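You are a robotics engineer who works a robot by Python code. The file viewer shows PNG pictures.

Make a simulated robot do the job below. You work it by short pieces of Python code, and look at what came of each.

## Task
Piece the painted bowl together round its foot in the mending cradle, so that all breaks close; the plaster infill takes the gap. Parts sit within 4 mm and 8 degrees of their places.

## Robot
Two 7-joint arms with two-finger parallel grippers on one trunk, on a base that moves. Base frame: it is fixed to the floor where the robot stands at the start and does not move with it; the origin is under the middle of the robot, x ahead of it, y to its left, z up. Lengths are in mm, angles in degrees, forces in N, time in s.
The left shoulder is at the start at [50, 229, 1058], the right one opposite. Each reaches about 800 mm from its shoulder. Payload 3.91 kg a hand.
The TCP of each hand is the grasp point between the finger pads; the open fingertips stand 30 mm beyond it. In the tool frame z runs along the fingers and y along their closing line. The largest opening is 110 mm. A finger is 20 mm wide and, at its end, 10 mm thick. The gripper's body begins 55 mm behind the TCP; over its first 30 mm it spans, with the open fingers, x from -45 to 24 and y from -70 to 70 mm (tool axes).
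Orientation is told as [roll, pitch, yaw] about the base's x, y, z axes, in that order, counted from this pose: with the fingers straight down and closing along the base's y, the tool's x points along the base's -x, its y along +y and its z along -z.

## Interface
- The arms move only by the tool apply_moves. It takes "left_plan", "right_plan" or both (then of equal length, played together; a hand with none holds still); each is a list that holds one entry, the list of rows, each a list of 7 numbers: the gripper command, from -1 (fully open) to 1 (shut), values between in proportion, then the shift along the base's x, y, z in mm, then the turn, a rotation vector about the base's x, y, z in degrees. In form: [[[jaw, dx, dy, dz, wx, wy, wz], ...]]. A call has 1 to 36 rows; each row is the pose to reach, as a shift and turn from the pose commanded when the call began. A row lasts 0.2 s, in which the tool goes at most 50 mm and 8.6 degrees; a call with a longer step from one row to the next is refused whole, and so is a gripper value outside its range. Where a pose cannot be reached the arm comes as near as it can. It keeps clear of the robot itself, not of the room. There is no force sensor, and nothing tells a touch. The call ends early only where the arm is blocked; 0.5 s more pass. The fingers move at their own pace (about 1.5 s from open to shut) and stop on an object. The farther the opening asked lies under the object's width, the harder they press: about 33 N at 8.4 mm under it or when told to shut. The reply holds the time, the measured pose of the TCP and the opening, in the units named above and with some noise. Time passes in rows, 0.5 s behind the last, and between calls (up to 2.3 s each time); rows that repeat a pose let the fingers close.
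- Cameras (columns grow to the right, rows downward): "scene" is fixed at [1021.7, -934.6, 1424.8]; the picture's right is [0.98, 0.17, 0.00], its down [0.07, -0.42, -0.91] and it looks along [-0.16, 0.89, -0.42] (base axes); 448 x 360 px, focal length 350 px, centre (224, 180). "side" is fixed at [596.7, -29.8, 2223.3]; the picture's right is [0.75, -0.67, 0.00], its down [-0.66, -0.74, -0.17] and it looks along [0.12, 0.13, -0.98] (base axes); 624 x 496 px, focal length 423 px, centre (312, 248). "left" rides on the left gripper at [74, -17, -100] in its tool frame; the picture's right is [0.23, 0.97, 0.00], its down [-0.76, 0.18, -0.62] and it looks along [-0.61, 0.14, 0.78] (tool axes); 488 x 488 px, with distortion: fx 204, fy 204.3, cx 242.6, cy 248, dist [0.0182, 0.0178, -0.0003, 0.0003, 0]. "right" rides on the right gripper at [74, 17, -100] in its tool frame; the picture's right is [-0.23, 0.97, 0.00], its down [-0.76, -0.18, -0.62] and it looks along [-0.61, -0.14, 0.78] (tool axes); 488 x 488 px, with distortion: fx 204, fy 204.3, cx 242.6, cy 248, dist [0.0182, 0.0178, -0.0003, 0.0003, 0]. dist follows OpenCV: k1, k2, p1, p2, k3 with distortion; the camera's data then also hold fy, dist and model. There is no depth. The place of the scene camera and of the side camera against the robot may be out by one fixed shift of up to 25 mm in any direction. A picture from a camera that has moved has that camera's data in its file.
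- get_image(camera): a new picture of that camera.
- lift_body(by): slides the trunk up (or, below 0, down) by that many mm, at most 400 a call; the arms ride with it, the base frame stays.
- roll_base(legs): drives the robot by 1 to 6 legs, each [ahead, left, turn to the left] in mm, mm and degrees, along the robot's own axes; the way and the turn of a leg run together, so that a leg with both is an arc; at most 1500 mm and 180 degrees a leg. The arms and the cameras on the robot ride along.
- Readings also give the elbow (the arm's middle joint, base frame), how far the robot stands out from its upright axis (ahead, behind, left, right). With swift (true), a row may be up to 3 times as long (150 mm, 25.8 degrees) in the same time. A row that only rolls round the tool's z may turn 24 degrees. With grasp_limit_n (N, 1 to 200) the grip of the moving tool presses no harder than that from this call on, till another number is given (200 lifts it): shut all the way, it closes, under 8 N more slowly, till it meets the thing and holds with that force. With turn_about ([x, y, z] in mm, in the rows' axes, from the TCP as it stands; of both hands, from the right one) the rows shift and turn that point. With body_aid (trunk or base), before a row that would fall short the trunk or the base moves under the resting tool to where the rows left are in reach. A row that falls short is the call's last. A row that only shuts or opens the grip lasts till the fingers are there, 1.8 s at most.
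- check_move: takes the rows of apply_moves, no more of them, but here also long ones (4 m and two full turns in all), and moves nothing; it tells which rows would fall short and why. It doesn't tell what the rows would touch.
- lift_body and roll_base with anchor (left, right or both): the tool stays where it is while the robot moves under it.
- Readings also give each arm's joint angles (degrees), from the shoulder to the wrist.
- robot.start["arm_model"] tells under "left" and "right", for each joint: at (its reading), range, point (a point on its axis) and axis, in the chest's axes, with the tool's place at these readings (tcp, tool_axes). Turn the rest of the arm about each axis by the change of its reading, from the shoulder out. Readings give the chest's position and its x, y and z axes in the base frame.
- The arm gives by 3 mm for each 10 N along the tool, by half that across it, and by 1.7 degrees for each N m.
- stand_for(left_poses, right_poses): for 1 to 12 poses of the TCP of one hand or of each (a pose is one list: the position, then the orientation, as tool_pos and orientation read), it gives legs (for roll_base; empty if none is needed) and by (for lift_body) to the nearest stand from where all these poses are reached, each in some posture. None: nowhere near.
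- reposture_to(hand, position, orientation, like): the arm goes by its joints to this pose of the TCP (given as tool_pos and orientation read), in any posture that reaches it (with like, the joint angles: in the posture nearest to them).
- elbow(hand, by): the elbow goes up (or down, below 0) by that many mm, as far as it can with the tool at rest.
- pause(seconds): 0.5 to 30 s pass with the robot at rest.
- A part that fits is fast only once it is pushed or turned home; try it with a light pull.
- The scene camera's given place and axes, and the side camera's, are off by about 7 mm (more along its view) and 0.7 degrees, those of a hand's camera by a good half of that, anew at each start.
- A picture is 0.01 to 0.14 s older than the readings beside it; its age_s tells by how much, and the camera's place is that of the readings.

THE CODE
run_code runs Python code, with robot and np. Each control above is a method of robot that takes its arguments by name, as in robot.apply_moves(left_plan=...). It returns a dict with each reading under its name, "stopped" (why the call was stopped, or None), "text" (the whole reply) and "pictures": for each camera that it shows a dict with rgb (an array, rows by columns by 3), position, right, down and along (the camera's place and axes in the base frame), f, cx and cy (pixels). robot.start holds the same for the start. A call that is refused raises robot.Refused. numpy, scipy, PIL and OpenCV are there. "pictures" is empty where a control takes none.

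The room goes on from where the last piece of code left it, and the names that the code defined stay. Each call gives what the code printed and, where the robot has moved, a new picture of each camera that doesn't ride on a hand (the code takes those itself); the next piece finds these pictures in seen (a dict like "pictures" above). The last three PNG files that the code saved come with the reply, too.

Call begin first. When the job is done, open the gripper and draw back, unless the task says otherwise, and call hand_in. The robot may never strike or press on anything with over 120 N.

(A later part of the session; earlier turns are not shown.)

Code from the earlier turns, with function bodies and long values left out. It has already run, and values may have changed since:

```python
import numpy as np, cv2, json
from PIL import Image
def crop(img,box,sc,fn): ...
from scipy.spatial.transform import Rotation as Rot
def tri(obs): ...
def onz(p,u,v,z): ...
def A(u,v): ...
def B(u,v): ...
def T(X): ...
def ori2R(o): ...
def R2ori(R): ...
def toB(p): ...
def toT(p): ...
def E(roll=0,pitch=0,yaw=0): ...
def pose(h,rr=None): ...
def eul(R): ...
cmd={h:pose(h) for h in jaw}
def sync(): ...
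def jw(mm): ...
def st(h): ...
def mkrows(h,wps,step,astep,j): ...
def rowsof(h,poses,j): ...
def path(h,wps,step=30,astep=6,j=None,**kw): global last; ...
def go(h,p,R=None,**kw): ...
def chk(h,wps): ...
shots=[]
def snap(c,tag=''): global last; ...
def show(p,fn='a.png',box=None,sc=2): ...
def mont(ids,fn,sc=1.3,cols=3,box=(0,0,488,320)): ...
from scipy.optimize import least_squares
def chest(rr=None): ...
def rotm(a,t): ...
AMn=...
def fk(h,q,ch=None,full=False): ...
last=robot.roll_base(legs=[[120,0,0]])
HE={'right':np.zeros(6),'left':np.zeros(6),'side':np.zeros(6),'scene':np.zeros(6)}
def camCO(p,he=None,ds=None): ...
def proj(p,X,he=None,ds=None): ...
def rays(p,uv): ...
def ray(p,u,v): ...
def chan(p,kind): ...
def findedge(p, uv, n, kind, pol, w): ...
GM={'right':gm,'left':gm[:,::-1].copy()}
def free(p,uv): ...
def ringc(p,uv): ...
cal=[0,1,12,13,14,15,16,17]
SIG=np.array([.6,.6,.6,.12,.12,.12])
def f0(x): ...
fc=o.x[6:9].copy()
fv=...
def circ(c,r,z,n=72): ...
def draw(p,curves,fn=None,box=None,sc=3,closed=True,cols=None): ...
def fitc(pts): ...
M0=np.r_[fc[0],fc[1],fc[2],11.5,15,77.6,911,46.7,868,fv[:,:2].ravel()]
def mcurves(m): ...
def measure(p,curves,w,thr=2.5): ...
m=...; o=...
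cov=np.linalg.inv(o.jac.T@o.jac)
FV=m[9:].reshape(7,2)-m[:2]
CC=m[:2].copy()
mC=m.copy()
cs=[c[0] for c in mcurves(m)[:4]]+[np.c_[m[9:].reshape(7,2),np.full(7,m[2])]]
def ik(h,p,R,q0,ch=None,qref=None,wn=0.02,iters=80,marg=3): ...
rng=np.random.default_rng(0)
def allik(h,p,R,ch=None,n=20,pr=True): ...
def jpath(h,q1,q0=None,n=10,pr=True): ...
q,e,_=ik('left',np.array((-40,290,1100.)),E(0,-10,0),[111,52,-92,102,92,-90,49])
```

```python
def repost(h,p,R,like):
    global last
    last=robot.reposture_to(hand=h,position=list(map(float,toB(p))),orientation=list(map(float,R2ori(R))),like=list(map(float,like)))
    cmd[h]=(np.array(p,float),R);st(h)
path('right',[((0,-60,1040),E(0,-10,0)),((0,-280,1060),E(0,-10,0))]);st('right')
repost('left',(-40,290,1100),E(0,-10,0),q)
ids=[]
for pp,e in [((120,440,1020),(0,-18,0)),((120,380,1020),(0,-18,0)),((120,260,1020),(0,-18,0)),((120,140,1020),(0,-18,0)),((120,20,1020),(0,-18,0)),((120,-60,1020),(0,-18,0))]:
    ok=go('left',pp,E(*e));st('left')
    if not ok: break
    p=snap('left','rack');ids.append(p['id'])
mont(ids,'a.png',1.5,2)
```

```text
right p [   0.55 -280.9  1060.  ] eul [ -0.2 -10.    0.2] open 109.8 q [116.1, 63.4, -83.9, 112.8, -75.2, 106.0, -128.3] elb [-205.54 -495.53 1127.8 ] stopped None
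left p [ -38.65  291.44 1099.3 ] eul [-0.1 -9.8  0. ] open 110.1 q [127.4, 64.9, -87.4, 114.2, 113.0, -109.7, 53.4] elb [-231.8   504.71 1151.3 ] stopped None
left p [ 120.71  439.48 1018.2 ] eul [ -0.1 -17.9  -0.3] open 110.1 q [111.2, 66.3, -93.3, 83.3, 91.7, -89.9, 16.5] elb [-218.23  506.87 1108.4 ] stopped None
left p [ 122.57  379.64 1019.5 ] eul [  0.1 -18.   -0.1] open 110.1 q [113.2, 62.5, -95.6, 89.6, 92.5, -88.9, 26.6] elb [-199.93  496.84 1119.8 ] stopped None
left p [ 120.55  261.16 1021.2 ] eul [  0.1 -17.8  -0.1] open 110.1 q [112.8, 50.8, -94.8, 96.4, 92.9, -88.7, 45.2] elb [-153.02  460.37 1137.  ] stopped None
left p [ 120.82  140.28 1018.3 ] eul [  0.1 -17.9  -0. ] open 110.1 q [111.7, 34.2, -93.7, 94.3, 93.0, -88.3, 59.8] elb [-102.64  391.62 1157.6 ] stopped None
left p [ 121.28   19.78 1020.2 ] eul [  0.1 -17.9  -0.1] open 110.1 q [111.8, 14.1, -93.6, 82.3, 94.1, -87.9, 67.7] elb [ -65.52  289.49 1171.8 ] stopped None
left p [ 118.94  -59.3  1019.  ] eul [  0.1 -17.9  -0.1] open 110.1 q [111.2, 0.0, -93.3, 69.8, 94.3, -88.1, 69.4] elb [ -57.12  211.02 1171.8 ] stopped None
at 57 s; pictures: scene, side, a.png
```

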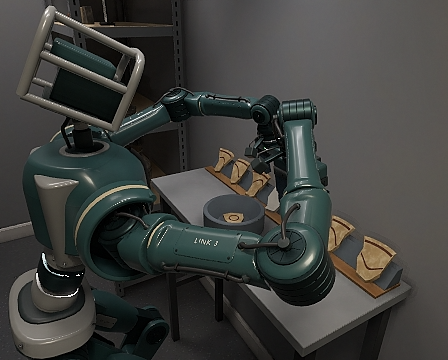

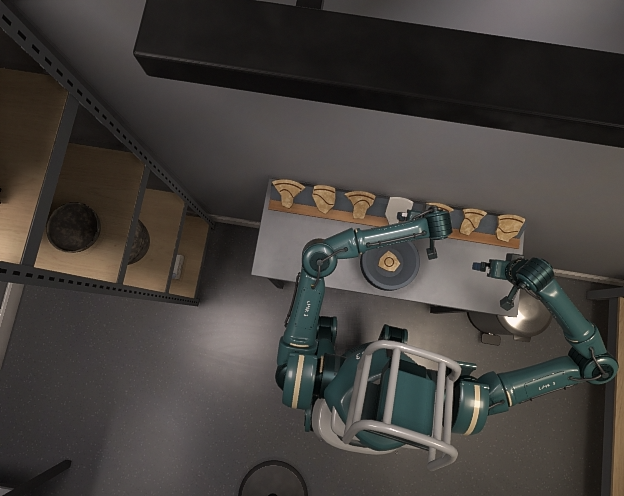

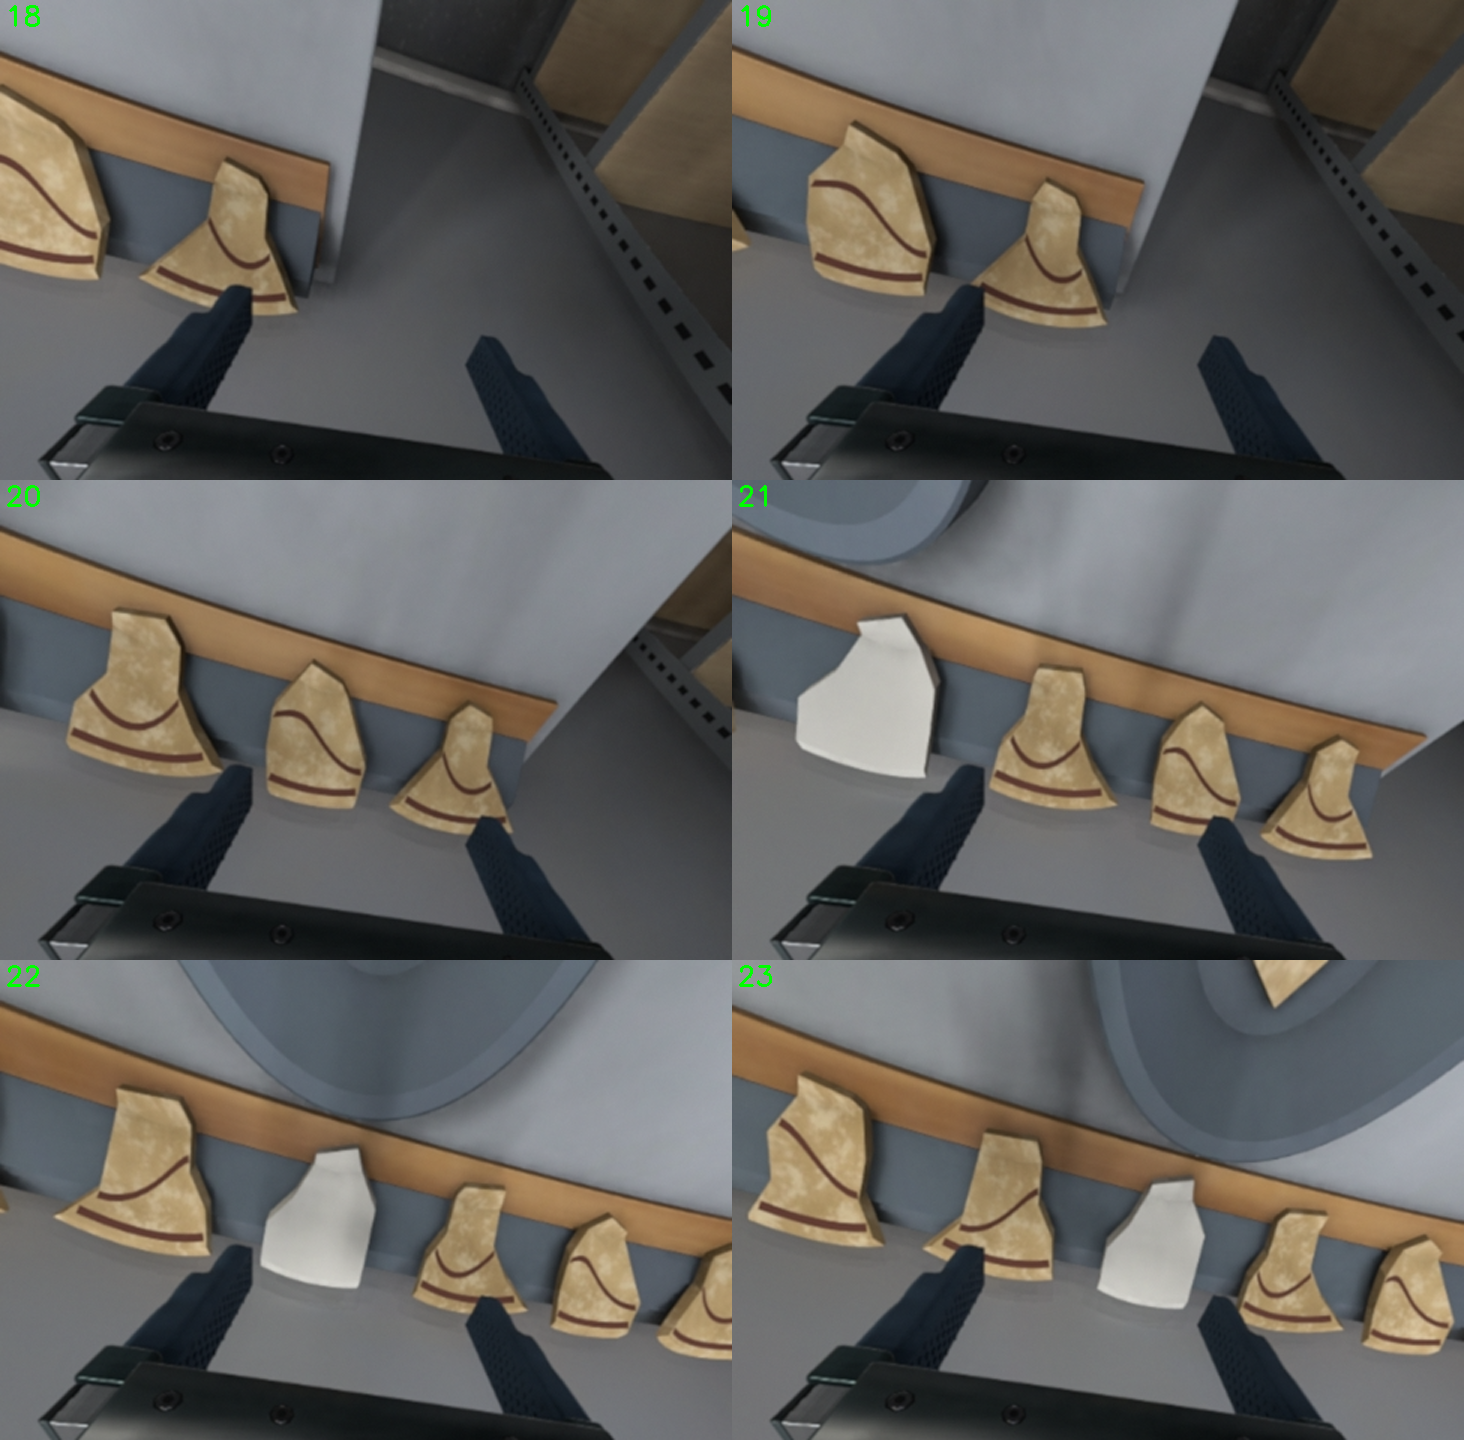

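```python
calL=[]
for pp,e in [((60,0,1010),(0,-5,0)),((20,-10,1000),(0,0,0)),((-10,-10,985),(0,-28,-10)),((30,10,1000),(0,0,45)),((0,20,1000),(0,0,90)),((0,30,980),(0,-30,90)),((-30,0,1000),(0,0,150)),((10,0,1000),(0,0,60)),((10,-30,1000),(0,0,-60))]:
    ok=go('left',pp,E(*e));st('left')
    if not ok: break
    p=snap('left','cal');calL.append(p['id'])
mont(calL,'a.png',1.0,3)
go('left',(60,0,1020),E(0,-20,0))
ids=[]
for v in (10,130,250,370):
    ok=go('left',(160,v,990),E(0,-28,0));st('left')
    if not ok: break
    p=snap('left','near');ids.append(p['id'])
mont(ids,'b.png',1.5,2)
```

```text
left p [  60.17   -1.52 1011.5 ] eul [-0.1 -5.4 -0.2] open 110.1 q [110.6, 12.2, -90.6, 84.5, 104.6, -94.0, 72.4] elb [ -58.36  277.75 1164.9 ] stopped None
left p [  19.67  -10.25 1001.9 ] eul [ 0.   0.  -0.1] open 110.1 q [109.1, 12.3, -88.9, 89.7, 108.6, -95.1, 78.0] elb [ -58.93  280.04 1159.8 ] stopped None
left p [-10.74  -9.42 985.1 ] eul [ -0.3 -28.1 -10. ] open 110.1 q [113.8, 17.2, -93.0, 117.8, 83.9, -83.0, 91.7] elb [ -71.72  303.67 1182.4 ] stopped None
left p [ 30.62  10.27 999.8 ] eul [ 0.1  0.1 45.2] open 110.1 q [109.8, 15.1, -91.0, 90.1, 109.3, -94.1, 120.4] elb [ -61.54  294.63 1162.  ] stopped None
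left p [  0.19  19.41 999.6 ] eul [-0.2  0.  90.1] open 110.1 q [115.4, 18.2, -95.6, 98.4, 114.1, -89.1, 168.8] elb [ -77.67  313.11 1187.2 ] stopped None
left p [ -0.43  29.51 979.3 ] eul [  0.1 -30.3  89.8] open 110.1 q [126.9, -2.1, -116.2, 88.1, 122.5, -98.6, 164.1] elb [ -95.49  201.57 1236.2 ] stopped None
!! short None 19.529766613167 27.75910569936925
clock: 68.4
left_tool_pos: [881.5, -53.7, 991.5]
left_orientation: [-4.1, -12.6, 165.5]
left_opening: 110.1
left_joint angles: [152.0, -11.8, -141.0, 93.2, 163.2, -70.2, 173.4]
left_elbow: [653.0, -55.7, 1318.4]
left hand out of reach, approached as far as the arm can: row 8 (row 8: joint 5, 7 at its end (1 is at the shoulder); short by 5.0 mm and 6.0 degrees)
right_tool_pos: [1081.3, -268.5, 1059.8]
right_orientation: [-0.3, -10.0, 39.9]
right_opening: 109.8
right_joint angles: [115.5, 63.5, -83.6, 113.1, -75.5, 106.0, -128.1]
right_elbow: [1056.5, -563.1, 1127.0]
left joints allow a turn about the tool's z of: [360.0, 0.0]
trunk travel left (down, up): [-279.0, 224.0]
robot x, y, heading: [595.0, -304.9, 39.7]
stands out: [471.0, 295.0, 295.0, 562.0]
chest position: [593.5, -304.4, 1059.5]
chest axes: [[0.7693, 0.6389, -0.0002], [-0.6389, 0.7693, 0.0], [0.0002, 0.0001, 1.0]]
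left p [-16.9   11.73 991.5 ] eul [ -4.1 -12.6 126. ] open 110.1 q [152.0, -11.8, -141.0, 93.2, 163.2, -70.2, 173.4] elb [-194.49  155.53 1318.4 ] stopped None
left p [161.    10.74 988.8 ] eul [  0.3 -27.8  -0.4] open 110.1 q [125.5, 6.9, -121.5, 82.5, 103.1, -61.2, 69.5] elb [ -93.17  253.44 1229.8 ] stopped None
left p [158.94 131.02 989.7 ] eul [  0.2 -28.   -0.4] open 110.1 q [129.2, 25.7, -126.1, 94.7, 99.2, -58.5, 62.6] elb [-121.21  352.89 1231.2 ] stopped None
left p [160.58 250.46 990.3 ] eul [  0.3 -27.9  -0.4] open 110.1 q [127.1, 45.1, -123.1, 97.2, 93.8, -63.0, 48.8] elb [-161.74  441.77 1187.2 ] stopped None
left p [160.5  370.79 988.6 ] eul [  0.2 -27.9  -0.4] open 110.1 q [125.6, 59.6, -120.8, 91.8, 93.6, -65.8, 29.9] elb [-201.21  488.69 1150.2 ] stopped None
at 78 s; pictures: scene, side, a.png, b.png
```

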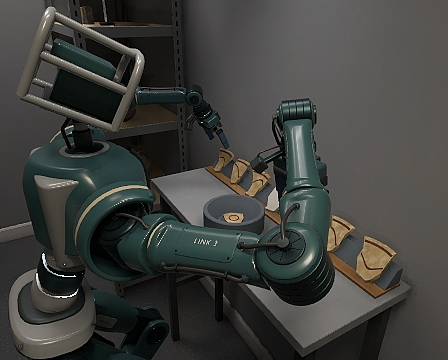

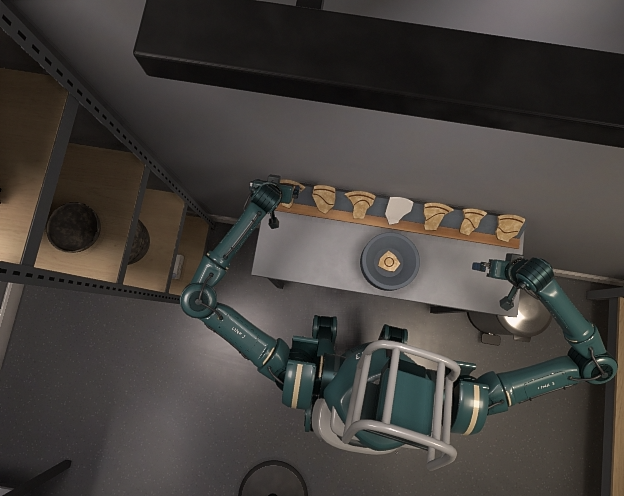

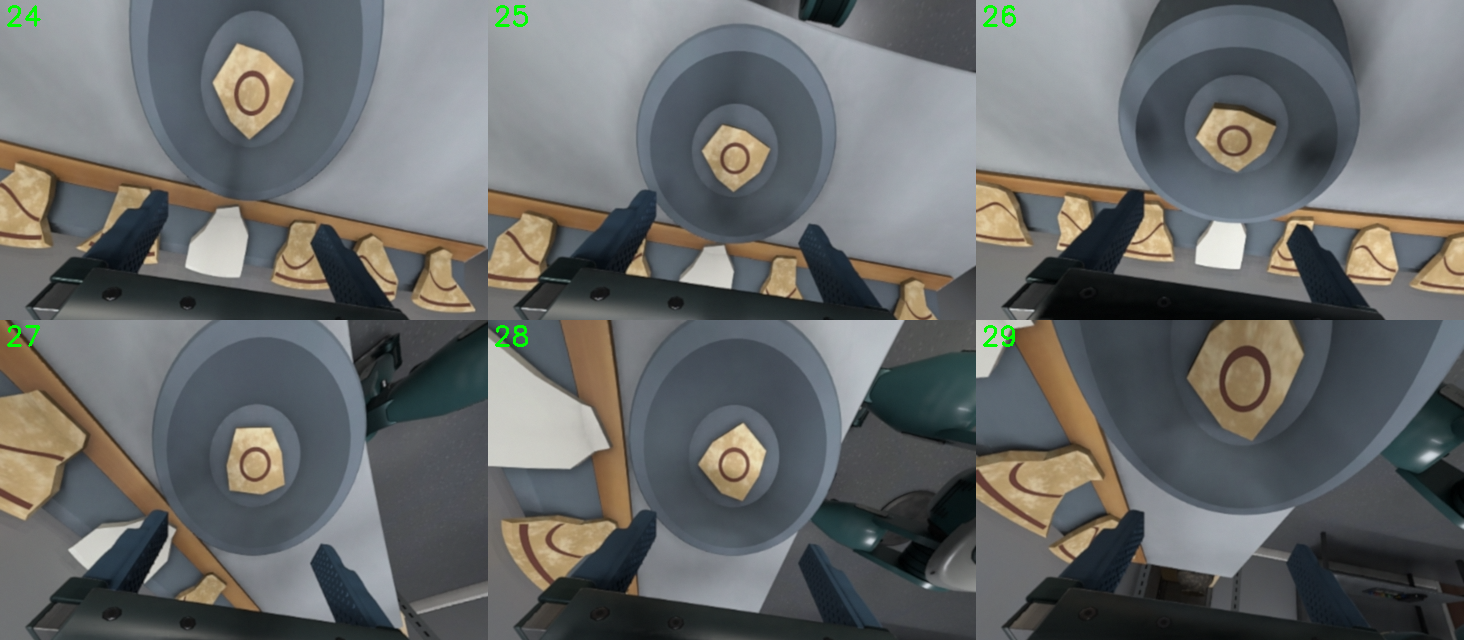

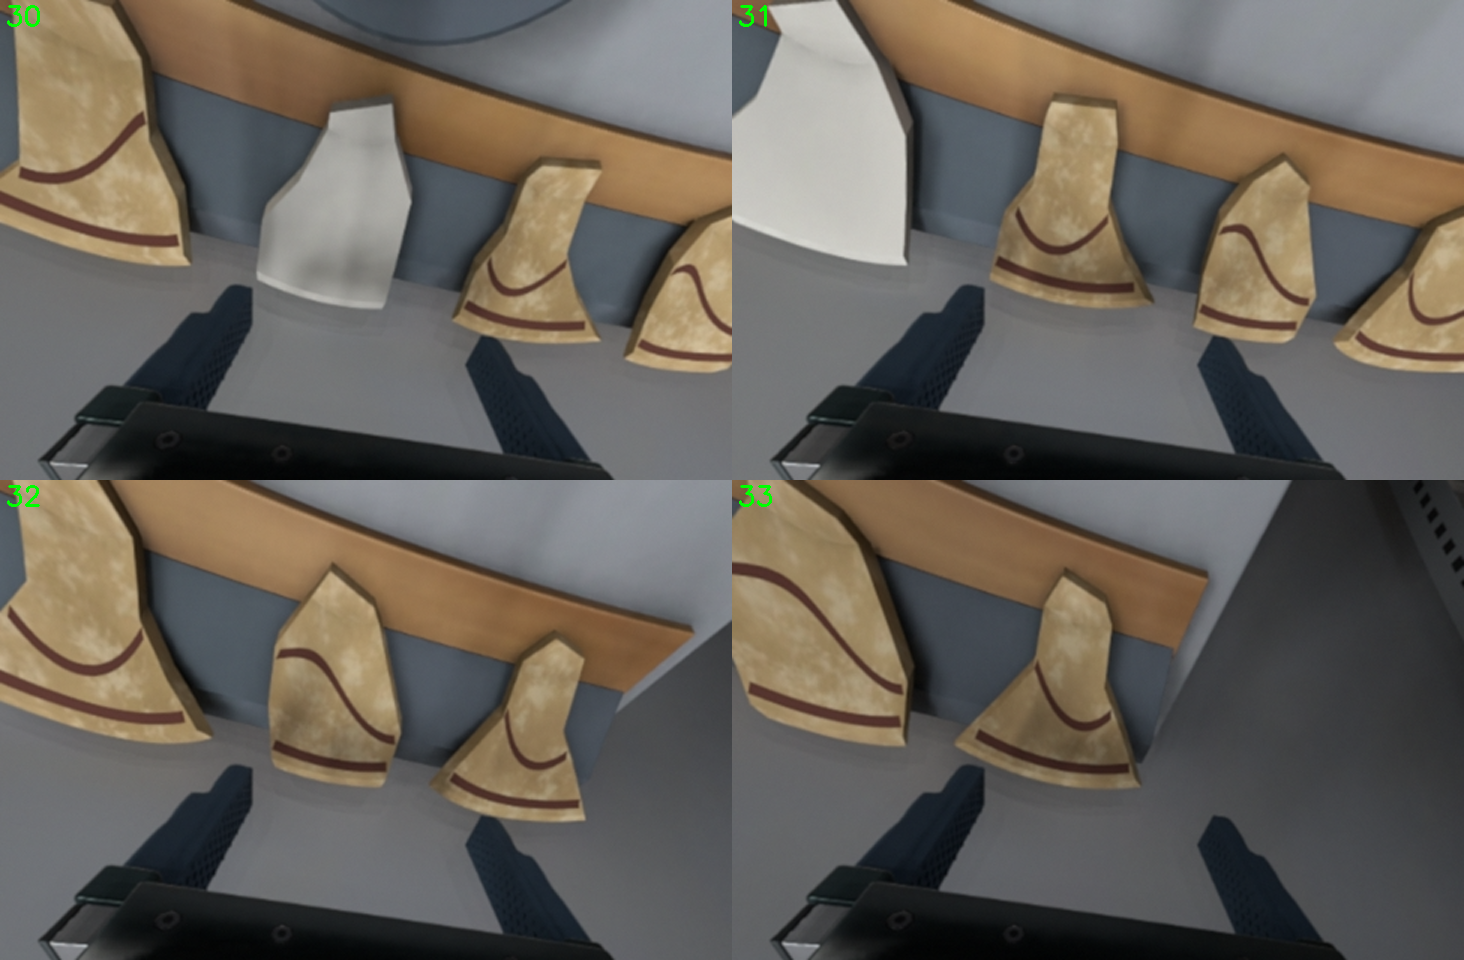

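```python
ids=[]
for v in (350,230,110):
    ok=go('left',(155,v,995),E(0,0,0));st('left')
    if not ok: break
    p=snap('left','top');ids.append(p['id'])
go('left',(40,300,1060),E(0,-10,0));st('left')
for v in (-385,-265,-145,-25):
    ok=go('right',(160,v,990),E(0,-28,0));st('right')
    if not ok: break
    p=snap('right','near');ids.append(p['id'])
for v in (-10,-130,-250,-370):
    ok=go('right',(155,v,995),E(0,0,0));st('right')
    if not ok: break
    p=snap('right','top');ids.append(p['id'])
go('right',(40,-300,1060),E(0,-10,0))
mont(ids,'a.png',1.0,3)
```

```text
left p [157.02 350.84 995.9 ] eul [ 0.1  0.4 -0.2] open 110.1 q [119.7, 41.7, -119.7, 65.5, 113.3, -91.7, 17.8] elb [-134.62  424.99 1171.  ] stopped None
left p [155.28 231.76 994.1 ] eul [ 0.2  0.4 -0.3] open 110.1 q [119.1, 31.4, -117.5, 70.7, 116.8, -88.6, 32.4] elb [-107.48  377.73 1187.8 ] stopped None
left p [155.08 112.82 994.6 ] eul [ 0.3  0.5 -0.2] open 110.1 q [116.6, 16.4, -113.5, 65.4, 119.5, -88.1, 42.6] elb [ -77.52  301.19 1187.2 ] stopped None
left p [  42.03  302.69 1058.1 ] eul [-0.1 -9.6 -0.5] open 110.1 q [138.3, 57.9, -117.0, 103.3, 110.7, -92.1, 40.3] elb [-220.87  483.38 1186.7 ] stopped None
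right p [ 160.81 -387.09  990.  ] eul [  0.  -27.8   0.1] open 109.8 q [103.2, 64.5, -89.2, 89.8, -96.4, 77.6, -154.0] elb [-200.08 -497.56 1091.4 ] stopped None
right p [ 160.05 -264.9   989.2 ] eul [ -0.2 -27.9   0. ] open 109.8 q [104.1, 53.1, -91.0, 97.8, -100.1, 79.5, -134.1] elb [-150.61 -461.76 1105.6 ] stopped None
right p [ 159.04 -145.23  990.4 ] eul [ -0.2 -27.9   0. ] open 109.8 q [103.8, 36.3, -90.3, 96.0, -102.4, 82.9, -119.3] elb [ -95.59 -394.23 1118.5 ] stopped None
right p [159.33 -23.52 990.7 ] eul [ -0.2 -27.8   0. ] open 109.8 q [103.7, 16.5, -90.1, 84.9, -103.3, 85.0, -110.7] elb [ -54.25 -296.12 1127.4 ] stopped None
right p [154.98 -10.08 995.9 ] eul [-0.2  0.4 -0.1] open 109.8 q [102.1, 3.5, -85.5, 53.1, -83.2, 101.7, -129.0] elb [ -43.63 -222.71 1124.6 ] stopped None
right p [ 153.5  -130.42  994.6 ] eul [-0.1  0.2  0. ] open 109.8 q [101.4, 23.2, -85.0, 68.6, -83.6, 102.8, -133.2] elb [ -59.82 -330.4  1118.9 ] stopped None
right p [ 153.67 -248.75  993.1 ] eul [-0.1  0.2  0. ] open 109.8 q [102.2, 37.9, -86.7, 71.8, -84.1, 103.4, -145.0] elb [ -96.34 -399.7  1112.4 ] stopped None
right p [ 152.57 -369.41  995.1 ] eul [-0.1  0.3 -0. ] open 109.8 q [102.4, 47.6, -86.8, 65.2, -87.6, 105.0, -161.7] elb [-128.7 -439.9 1106.3] stopped None
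at 97 s; pictures: scene, side, a.png
```

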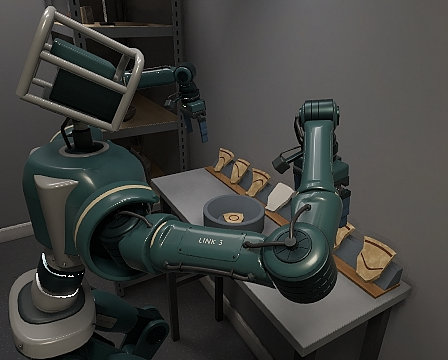

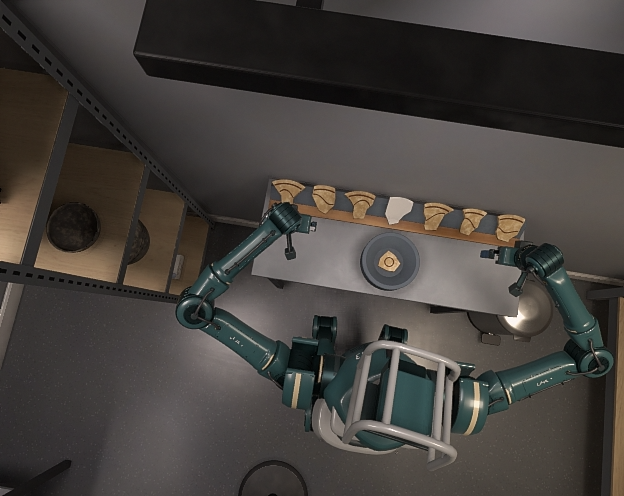

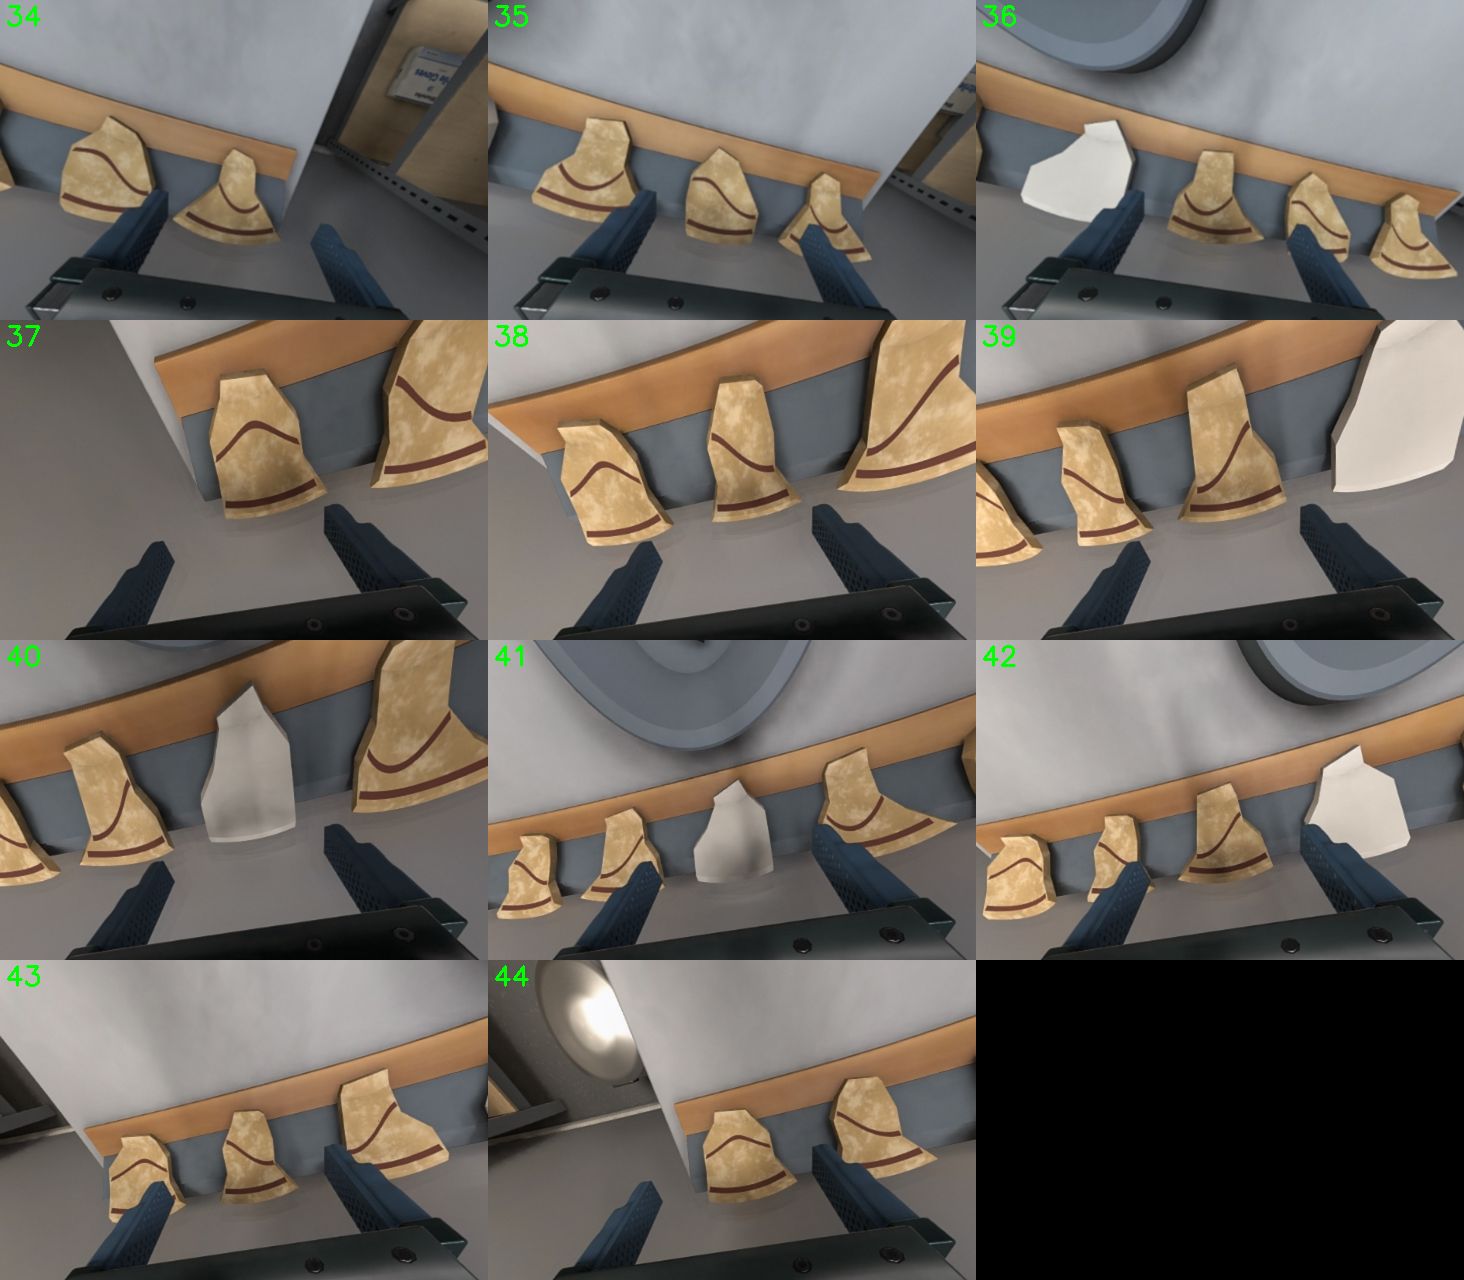

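```python
GM['left']=np.zeros((488,488),np.uint8)
cv2.fillPoly(GM['left'],[np.array([(0,330),(22,305),(55,255),(82,252),(125,202),(150,187),(171,189),(171,220),(142,268),(338,295),(307,243),(320,221),(335,223),(360,250),(398,308),(488,350),(488,488),(0,488)],np.int32)],1)
gl={24:(251,93),25:(247,158),26:(258,140),27:(255,144),28:(246,145),29:(269,58)}
rcl={i:ringc(shots[i],gl[i])[0] for i in (24,25,26,27,28)};rcl[29]=np.array(gl[29],float)
X=np.r_[CC,mC[2]]
o=least_squares(lambda x:np.r_[np.concatenate([proj(shots[i],X,x)[0]-rcl[i] for i in rcl])/1.0,x[:3]/3,x[3:]/0.4],np.zeros(6));print(o.x,o.fun);HE['left']=o.x.copy()
cal=[0,1,12,13,14,15,16,17,24,25,26,27,28,29]
for i in cal: shots[i].setdefault('ds',np.zeros(6))
m=mC.copy()
for it,w in enumerate((3.5,2.5,2)):
    cv_=mcurves(m);ob={i:measure(shots[i],cv_,w,2.0) for i in cal}
    def f(x):
        hes={'right':x[:6],'left':x[6:12]};mm=x[12:35];P=np.concatenate([c[0] for c in mcurves(mm)]);out=[]
        for k,i in enumerate(cal):
            ds=x[35+6*k:41+6*k];q,n,ok=ob[i];e=((proj(shots[i],P[ok],hes[shots[i]['cam']],ds)-q[ok])*n[ok]).sum(1)/0.4
            out.append(e/np.sqrt(1+(e/2)**2)**0.5);out.append(ds/SIG)
        return np.r_[np.concatenate(out),x[:3]/3,x[3:6]/0.4,x[6:9]/3,x[9:12]/0.4]
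    o=least_squares(f,np.r_[HE['right'],HE['left'],m,np.concatenate([shots[i]['ds'] for i in cal])])
    HE['right']=o.x[:6].copy();HE['left']=o.x[6:12].copy();m=o.x[12:35].copy()
    for k,i in enumerate(cal): shots[i]['ds']=o.x[35+6*k:41+6*k].copy()
    print(it,np.sqrt(np.mean(o.fun**2)),HE['right'],HE['left'],m[:9])
cov=np.linalg.inv(o.jac.T@o.jac);print(np.sqrt(np.diag(cov))[:21])
for i in cal: print(i,shots[i]['ds'])
FV=m[9:].reshape(7,2)-m[:2];CC=m[:2].copy();mC=m.copy()
show(shots[39],'a.png',(60,20,488,240),3.4);show(shots[38],'b.png',(50,20,488,240),3.3);show(shots[10],'c.png',(200,0,488,260),4)
```

```text
[-1.27 -1.51 -1.66 -0.14 -0.08 -0.19] [-1.04  1.91  0.36  0.94 -0.58  0.24 -0.18 -1.85  0.81 -0.37  0.4  -0.72 -0.42 -0.5  -0.55 -0.34 -0.2  -0.47]
0 0.3803423770784811 [ 0.95  0.45  3.47 -0.17 -0.01 -0.13] [-3.87 -1.4  -4.29 -0.3   0.38  0.51] [  4.93  -9.93 874.72  12.06  15.82  77.94 907.47  46.67 866.68]
1 0.3131772510003564 [ 1.03  0.58  3.23 -0.17 -0.02 -0.12] [-3.78 -1.68 -4.67 -0.42  0.38  0.5 ] [  4.89  -9.82 874.87  12.09  15.85  77.97 907.64  46.69 866.83]
2 0.3074653802885101 [ 1.03  0.6   3.23 -0.16 -0.02 -0.12] [-3.79 -1.69 -4.68 -0.43  0.38  0.5 ] [  4.89  -9.83 874.87  12.09  15.85  77.97 907.64  46.69 866.83]
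[0.43 0.76 0.87 0.07 0.14 0.12 0.49 0.75 0.85 0.08 0.15 0.12 0.27 0.27 0.95 0.05 0.07 0.31 0.91 0.19 0.97]
0 [ 0.48 -0.15 -0.34  0.02  0.04 -0.01]
1 [-0.13 -0.01  0.17 -0.06 -0.01 -0.02]
12 [ 0.02  0.03 -0.7   0.01 -0.08 -0.02]
13 [ 0.37 -0.49  0.26  0.02  0.1   0.04]
14 [-1.23  0.89 -0.26 -0.1  -0.11 -0.03]
15 [-0.26 -0.   -0.29  0.01 -0.02 -0.03]
16 [ 0.47  0.24 -0.22 -0.06  0.09  0.05]
17 [ 0.31 -0.47  1.51  0.14 -0.01  0.  ]
24 [-0.53 -0.1   1.21 -0.15 -0.06 -0.04]
25 [ 0.44  0.29  0.2  -0.05  0.08  0.  ]
26 [-0.43  0.25 -0.23  0.05  0.04  0.12]
27 [-0.15 -1.35  0.47  0.12 -0.02 -0.04]
28 [ 0.15  0.37 -0.7  -0.03 -0.03  0.09]
29 [ 0.37  0.47 -1.13  0.01  0.04 -0.07]
at 97 s; pictures: a.png, b.png, c.png
```

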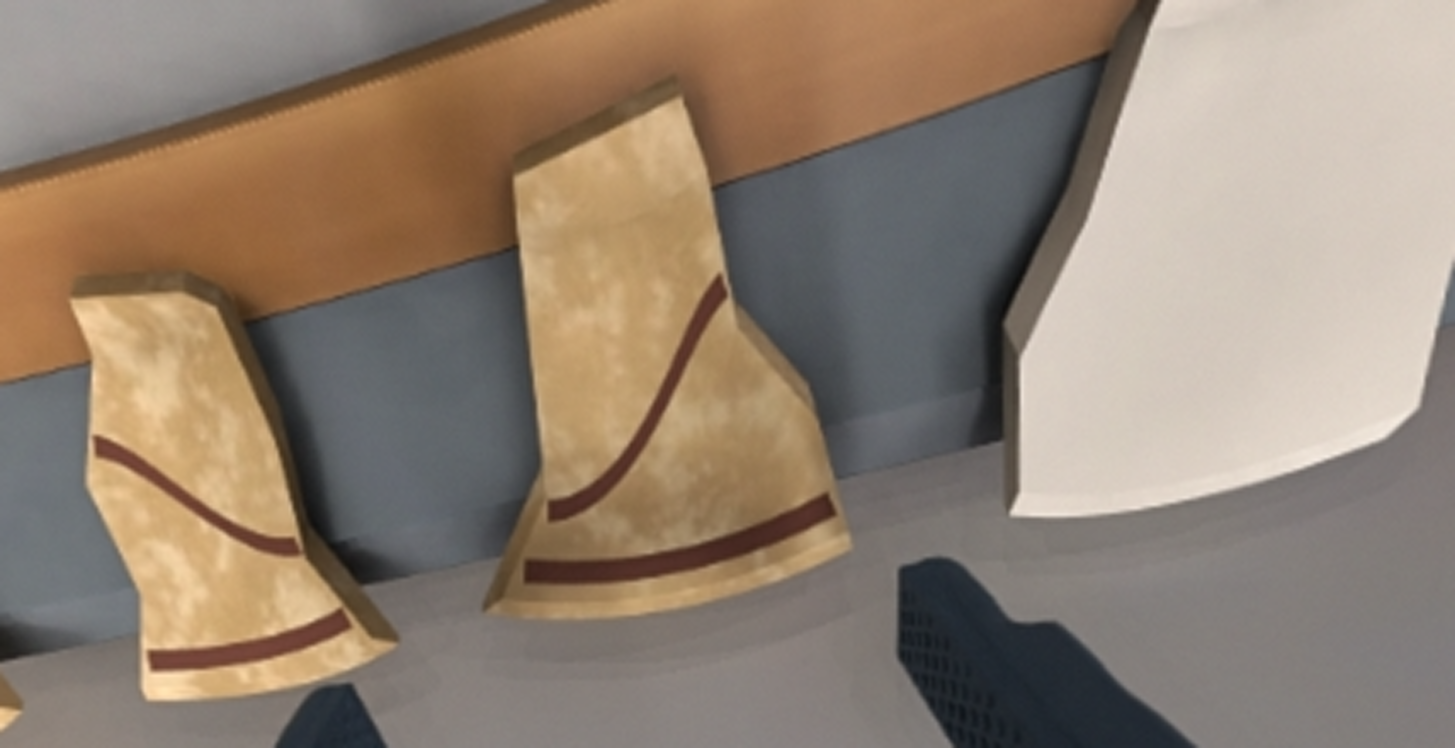

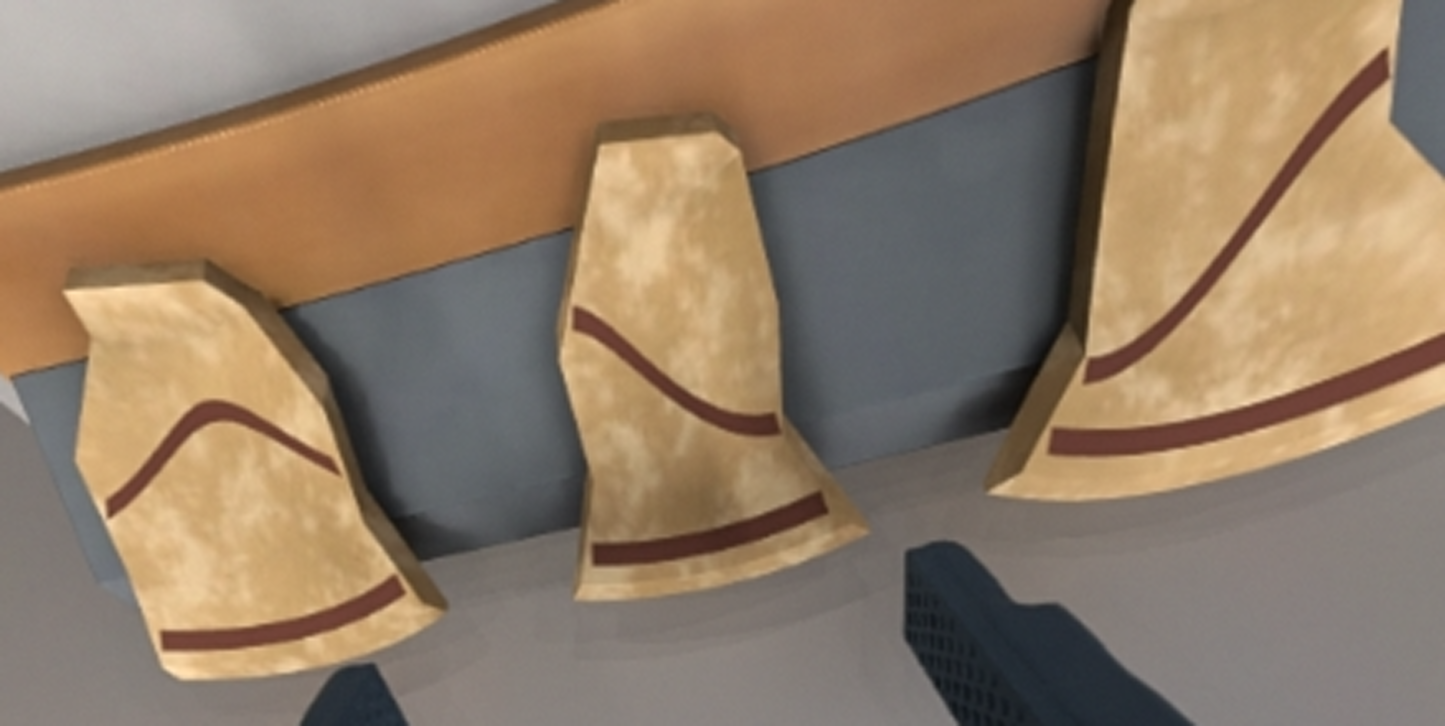

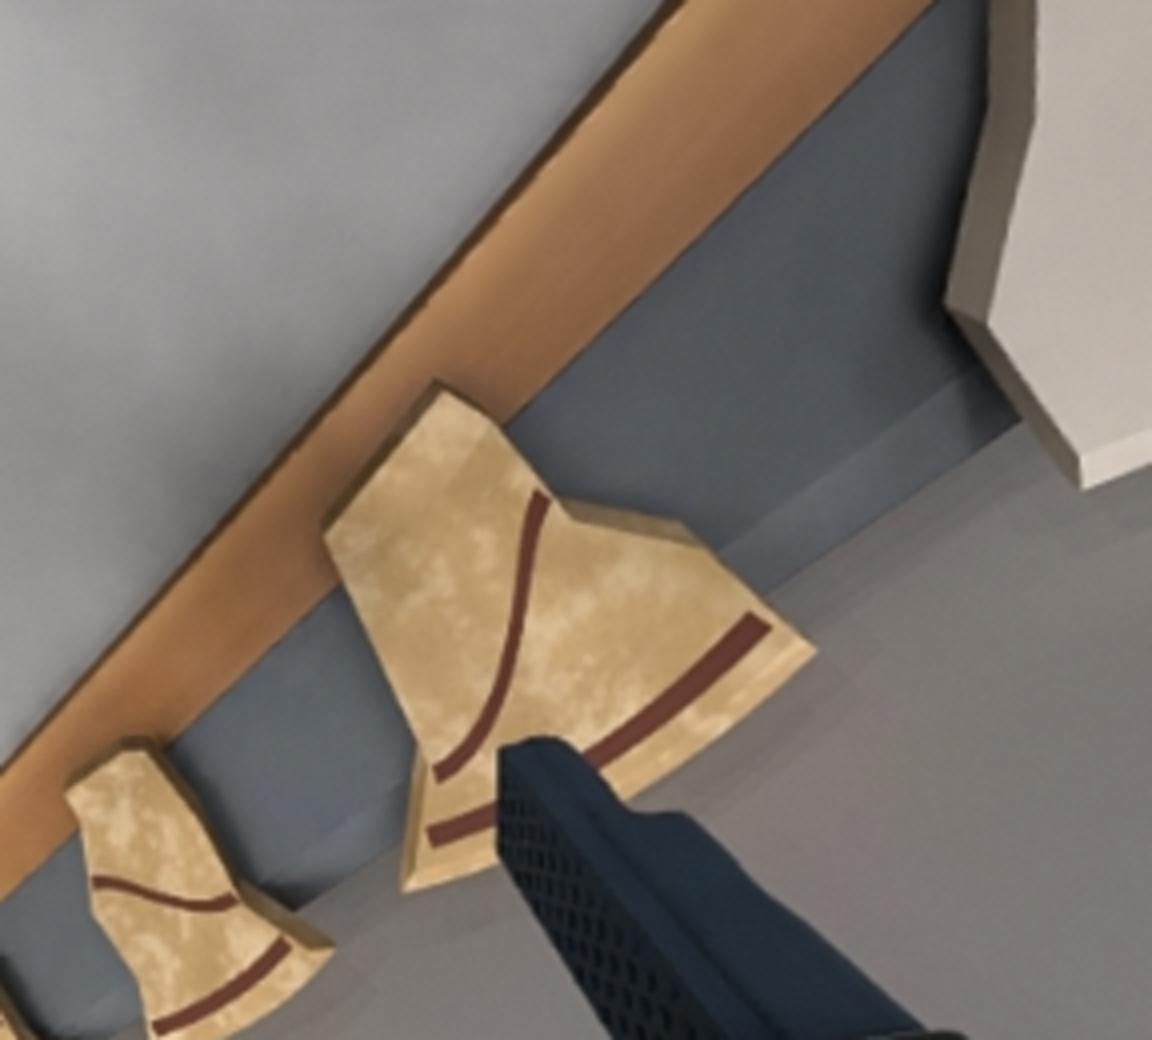

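```python
def P39(u,v):return (shots[39],60+(u+.5)/3.4-.5,20+(v+.5)/3.4-.5)
def P38(u,v):return (shots[38],50+(u+.5)/3.3-.5,20+(v+.5)/3.3-.5)
def P10(u,v):return (shots[10],200+(u+.5)/4-.5,(v+.5)/4-.5)
for n,ob in [('toeR top',[P39(514,177),P10(326,538)]),('toeL top',[P39(682,95),P10(443,393)]),('toeL bot',[P39(675,76),P10(436,379)]),('notchL',[P39(738,325),P38(1392,120),P10(570,520)]),('kneeL in',[P39(815,412),P10(706,548)]),('kneeL out',[P39(808,383),P10(683,520)]),('rimL',[P39(852,548),P10(818,650)]),('rimR',[P39(483,610),P38(986,491),P10(403,892)]),('notchR in',[P39(546,490),P38(1086,355),P10(428,765)]),('notchR out',[P39(540,467),P38(1071,321),P10(417,740)]),('bandR',[P39(525,572),P38(1050,441),P10(430,837)]),('bandL',[P39(832,503),P10(763,620)]),
 ('6 rimL',[P39(398,641),P38(869,531),P10(334,951)]),('6toeR',[P39(71,297),P38(597,142),P10(67,795)]),('6toeRb',[P39(74,277),P38(599,124)]),('6toeL',[P39(186,292),P38(716,131)]),('6toeLb',[P39(188,274),P38(713,113)])]:
    print(n,*tri(ob))
```

```text
toeR top [ 143.99 -153.05  842.34] [0.74 0.74]
toeL top [ 131.21 -113.37  860.88] [0.56 0.56]
toeL bot [ 134.89 -113.22  845.03] [0.54 0.54]
notchL [ 159.75 -107.62  890.1 ] [0.72 0.73 0.39]
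kneeL in [185.48 -90.39 893.2 ] [0.77 0.77]
kneeL out [181.21 -90.94 886.83] [0.12 0.12]
rimL [198.5  -87.   925.74] [0.23 0.23]
rimR [ 188.22 -180.86  929.08] [1.07 0.54 0.85]
notchR in [ 174.31 -158.53  909.84] [1.4  0.99 0.56]
notchR out [ 173.52 -159.1   900.89] [1.01 0.19 0.96]
bandR [ 182.6  -167.36  924.16] [0.99 0.43 1.07]
bandL [190.33 -90.92 917.76] [0.02 0.02]
6 rimL [ 192.59 -207.12  929.57] [0.84 0.51 0.52]
6toeR [ 131.89 -255.41  864.56] [1.02 0.07 1.02]
6toeRb [ 130.16 -254.41  861.05] [0.62 0.62]
6toeL [ 135.48 -230.65  865.9 ] [0.36 0.36]
6toeLb [ 135.03 -230.47  860.4 ] [0.39 0.39]
at 97 s; pictures: none, as the robot has not moved
```

```python
def line_init(obs):
    # 2D triangulation in (u,z) of lines along v
    A_=[];b_=[]
    for p,u,v in obs:
        o,d=ray(p,u,v);n=np.array([d[2],-d[0]]);n/=np.linalg.norm(n);A_.append(n);b_.append(n@o[[0,2]])
    x=np.linalg.lstsq(np.array(A_),np.array(b_),rcond=None)[0];return x,np.array(A_)@x-b_
show(shots[43],'a.png',(60,60,488,260),3.4);show(shots[0],'b.png',(40,140,488,290),3.3);show(shots[37],'c.png',(100,0,488,220),3.6)
```

```text
at 97 s; pictures: a.png, b.png, c.png
```

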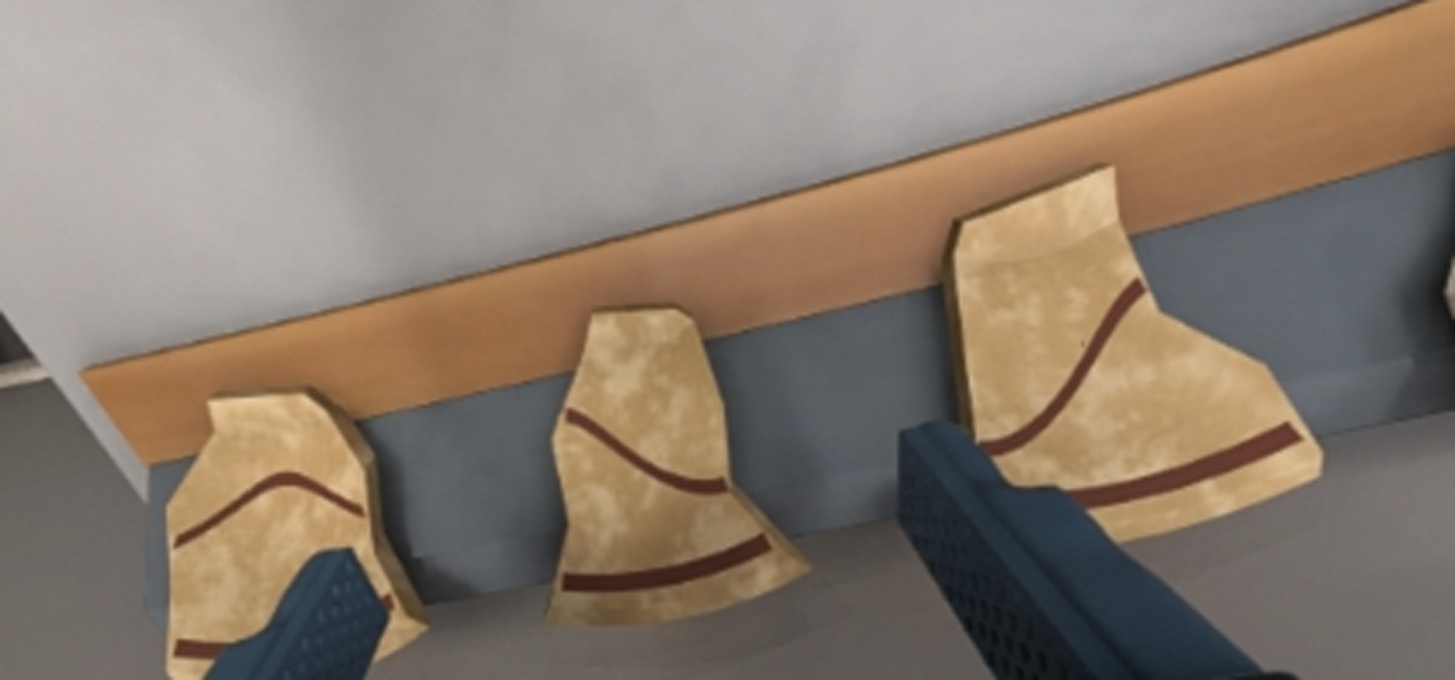

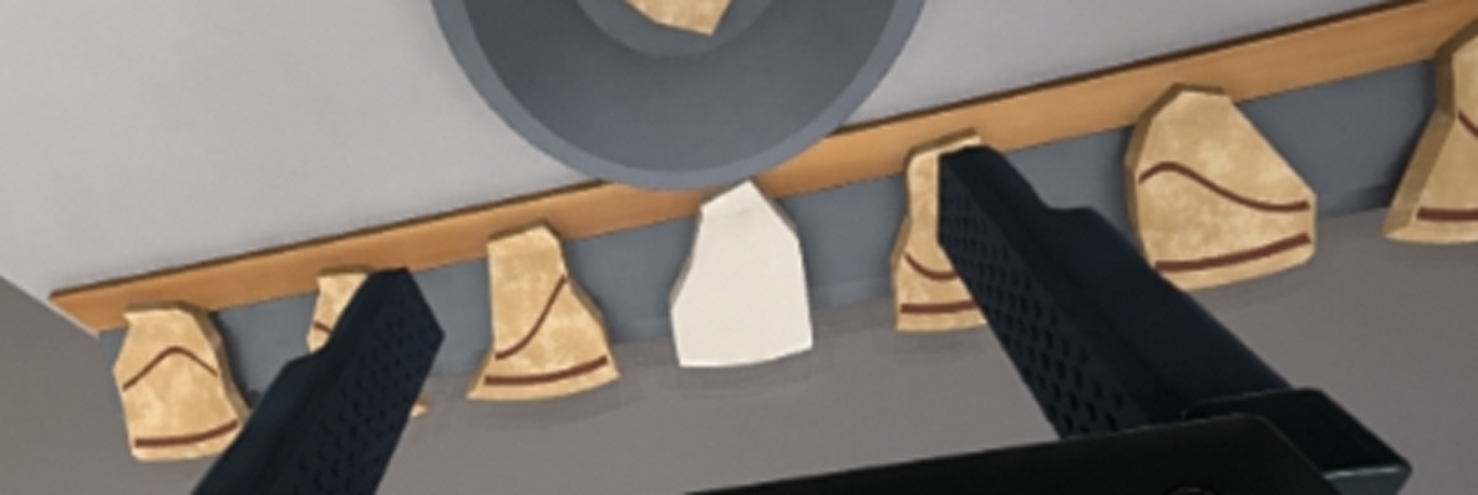

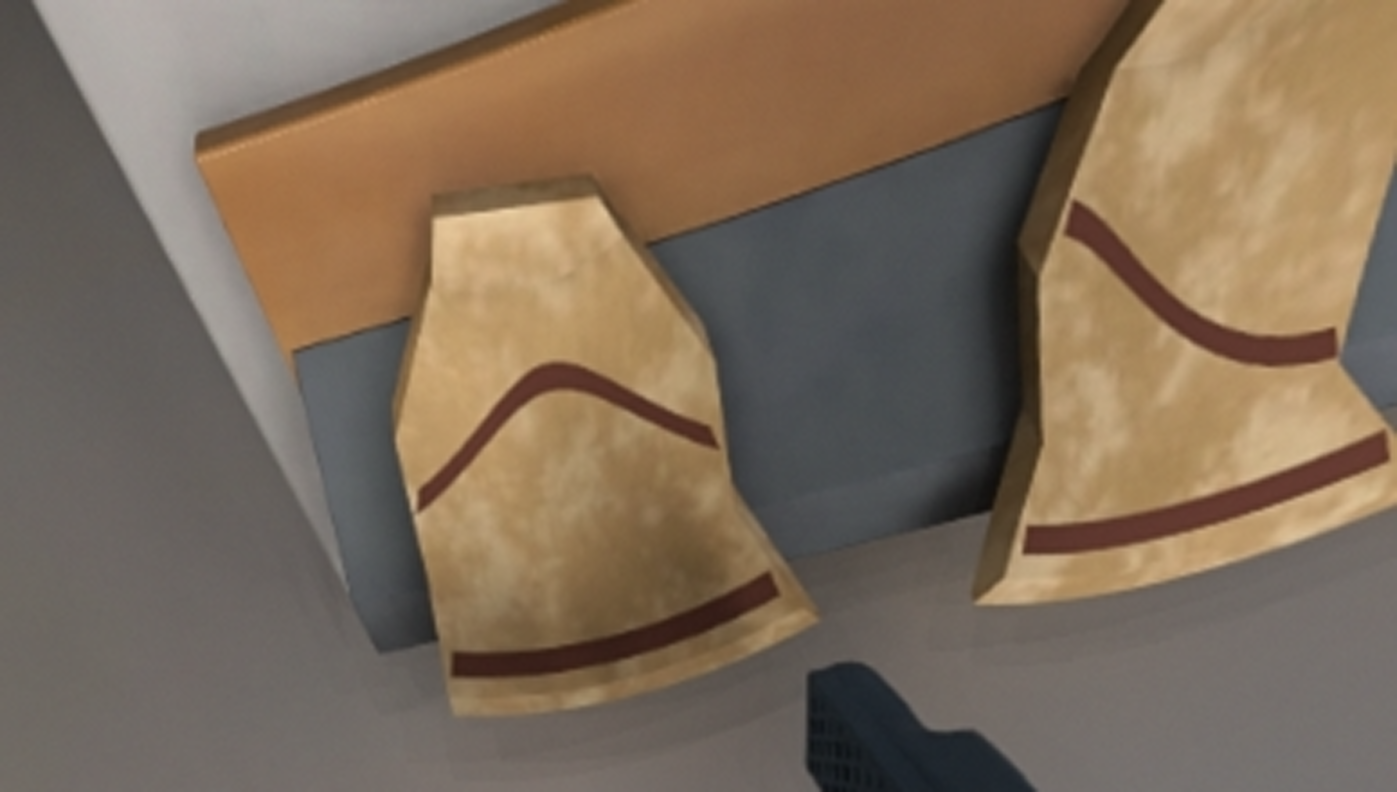

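```python
def P43(u,v):return (shots[43],60+(u+.5)/3.4-.5,60+(v+.5)/3.4-.5)
def P0_(u,v):return (shots[0],40+(u+.5)/3.3-.5,140+(v+.5)/3.3-.5)
def P37(u,v):return (shots[37],100+(u+.5)/3.6-.5,(v+.5)/3.6-.5)
print('board front bottom',line_init([P43(700,216),P0_(420,214),P37(400,54),P38(300,88)]))
print('slope base',line_init([P43(820,317),P0_(440,266),P37(850,176),P38(430,270)]))
print('slope top',line_init([P43(820,466),P37(900,475),P38(920,392)]))
print('back top',line_init([P43(850,531),P0_(650,343),P37(900,533),P38(920,450)]))
for n,ob in [('6 rimL',[P39(398,641),P38(869,531),P10(334,951),P43(811,571)]),('6 rimR',[P38(576,600),P43(546,620),P37(975,603)]),('6toeR',[P39(71,297),P38(597,142),P10(67,795),P43(591,315)]),('6bandR',[P38(594,555),P43(563,582),P37(1025,540),P39(149,661)]),('6 notchR',[P38(562,365),P43(553,440),P37(1041,275),P39(89,487)]),('board corner',[P43(82,372),P37(197,155),P0_(50,297)]),('slope corner',[P43(149,466),P37(294,352),P0_(98,334)])]:
    print(n,*tri(ob))
```

```text
board front bottom (array([117.4 , 847.98]), array([ 0.99,  0.54, -0.95, -0.55]))
slope base (array([151.58, 855.7 ]), array([ 0.92,  0.79, -0.46, -1.21]))
slope top (array([175.55, 909.37]), array([-0.02,  0.96, -0.94]))
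back top (array([201.61, 902.66]), array([ 0.78,  2.19, -1.33, -1.61]))
6 rimL [ 193.41 -206.84  929.68] [1.61 0.15 0.46 2.11]
6 rimR [ 195.83 -282.57  929.84] [1.03 1.02 0.8 ]
6toeR [ 132.38 -255.22  864.48] [1.53 0.43 0.55 1.45]
6bandR [ 185.38 -275.18  925.39] [0.5  1.57 0.81 1.62]
6 notchR [ 157.83 -272.83  890.82] [0.42 1.37 0.21 1.24]
board corner [ 117.64 -423.71  853.77] [0.54 0.21 0.49]
slope corner [ 149.21 -420.68  858.64] [0.28 0.16 0.2 ]
at 97 s; pictures: none, as the robot has not moved
```

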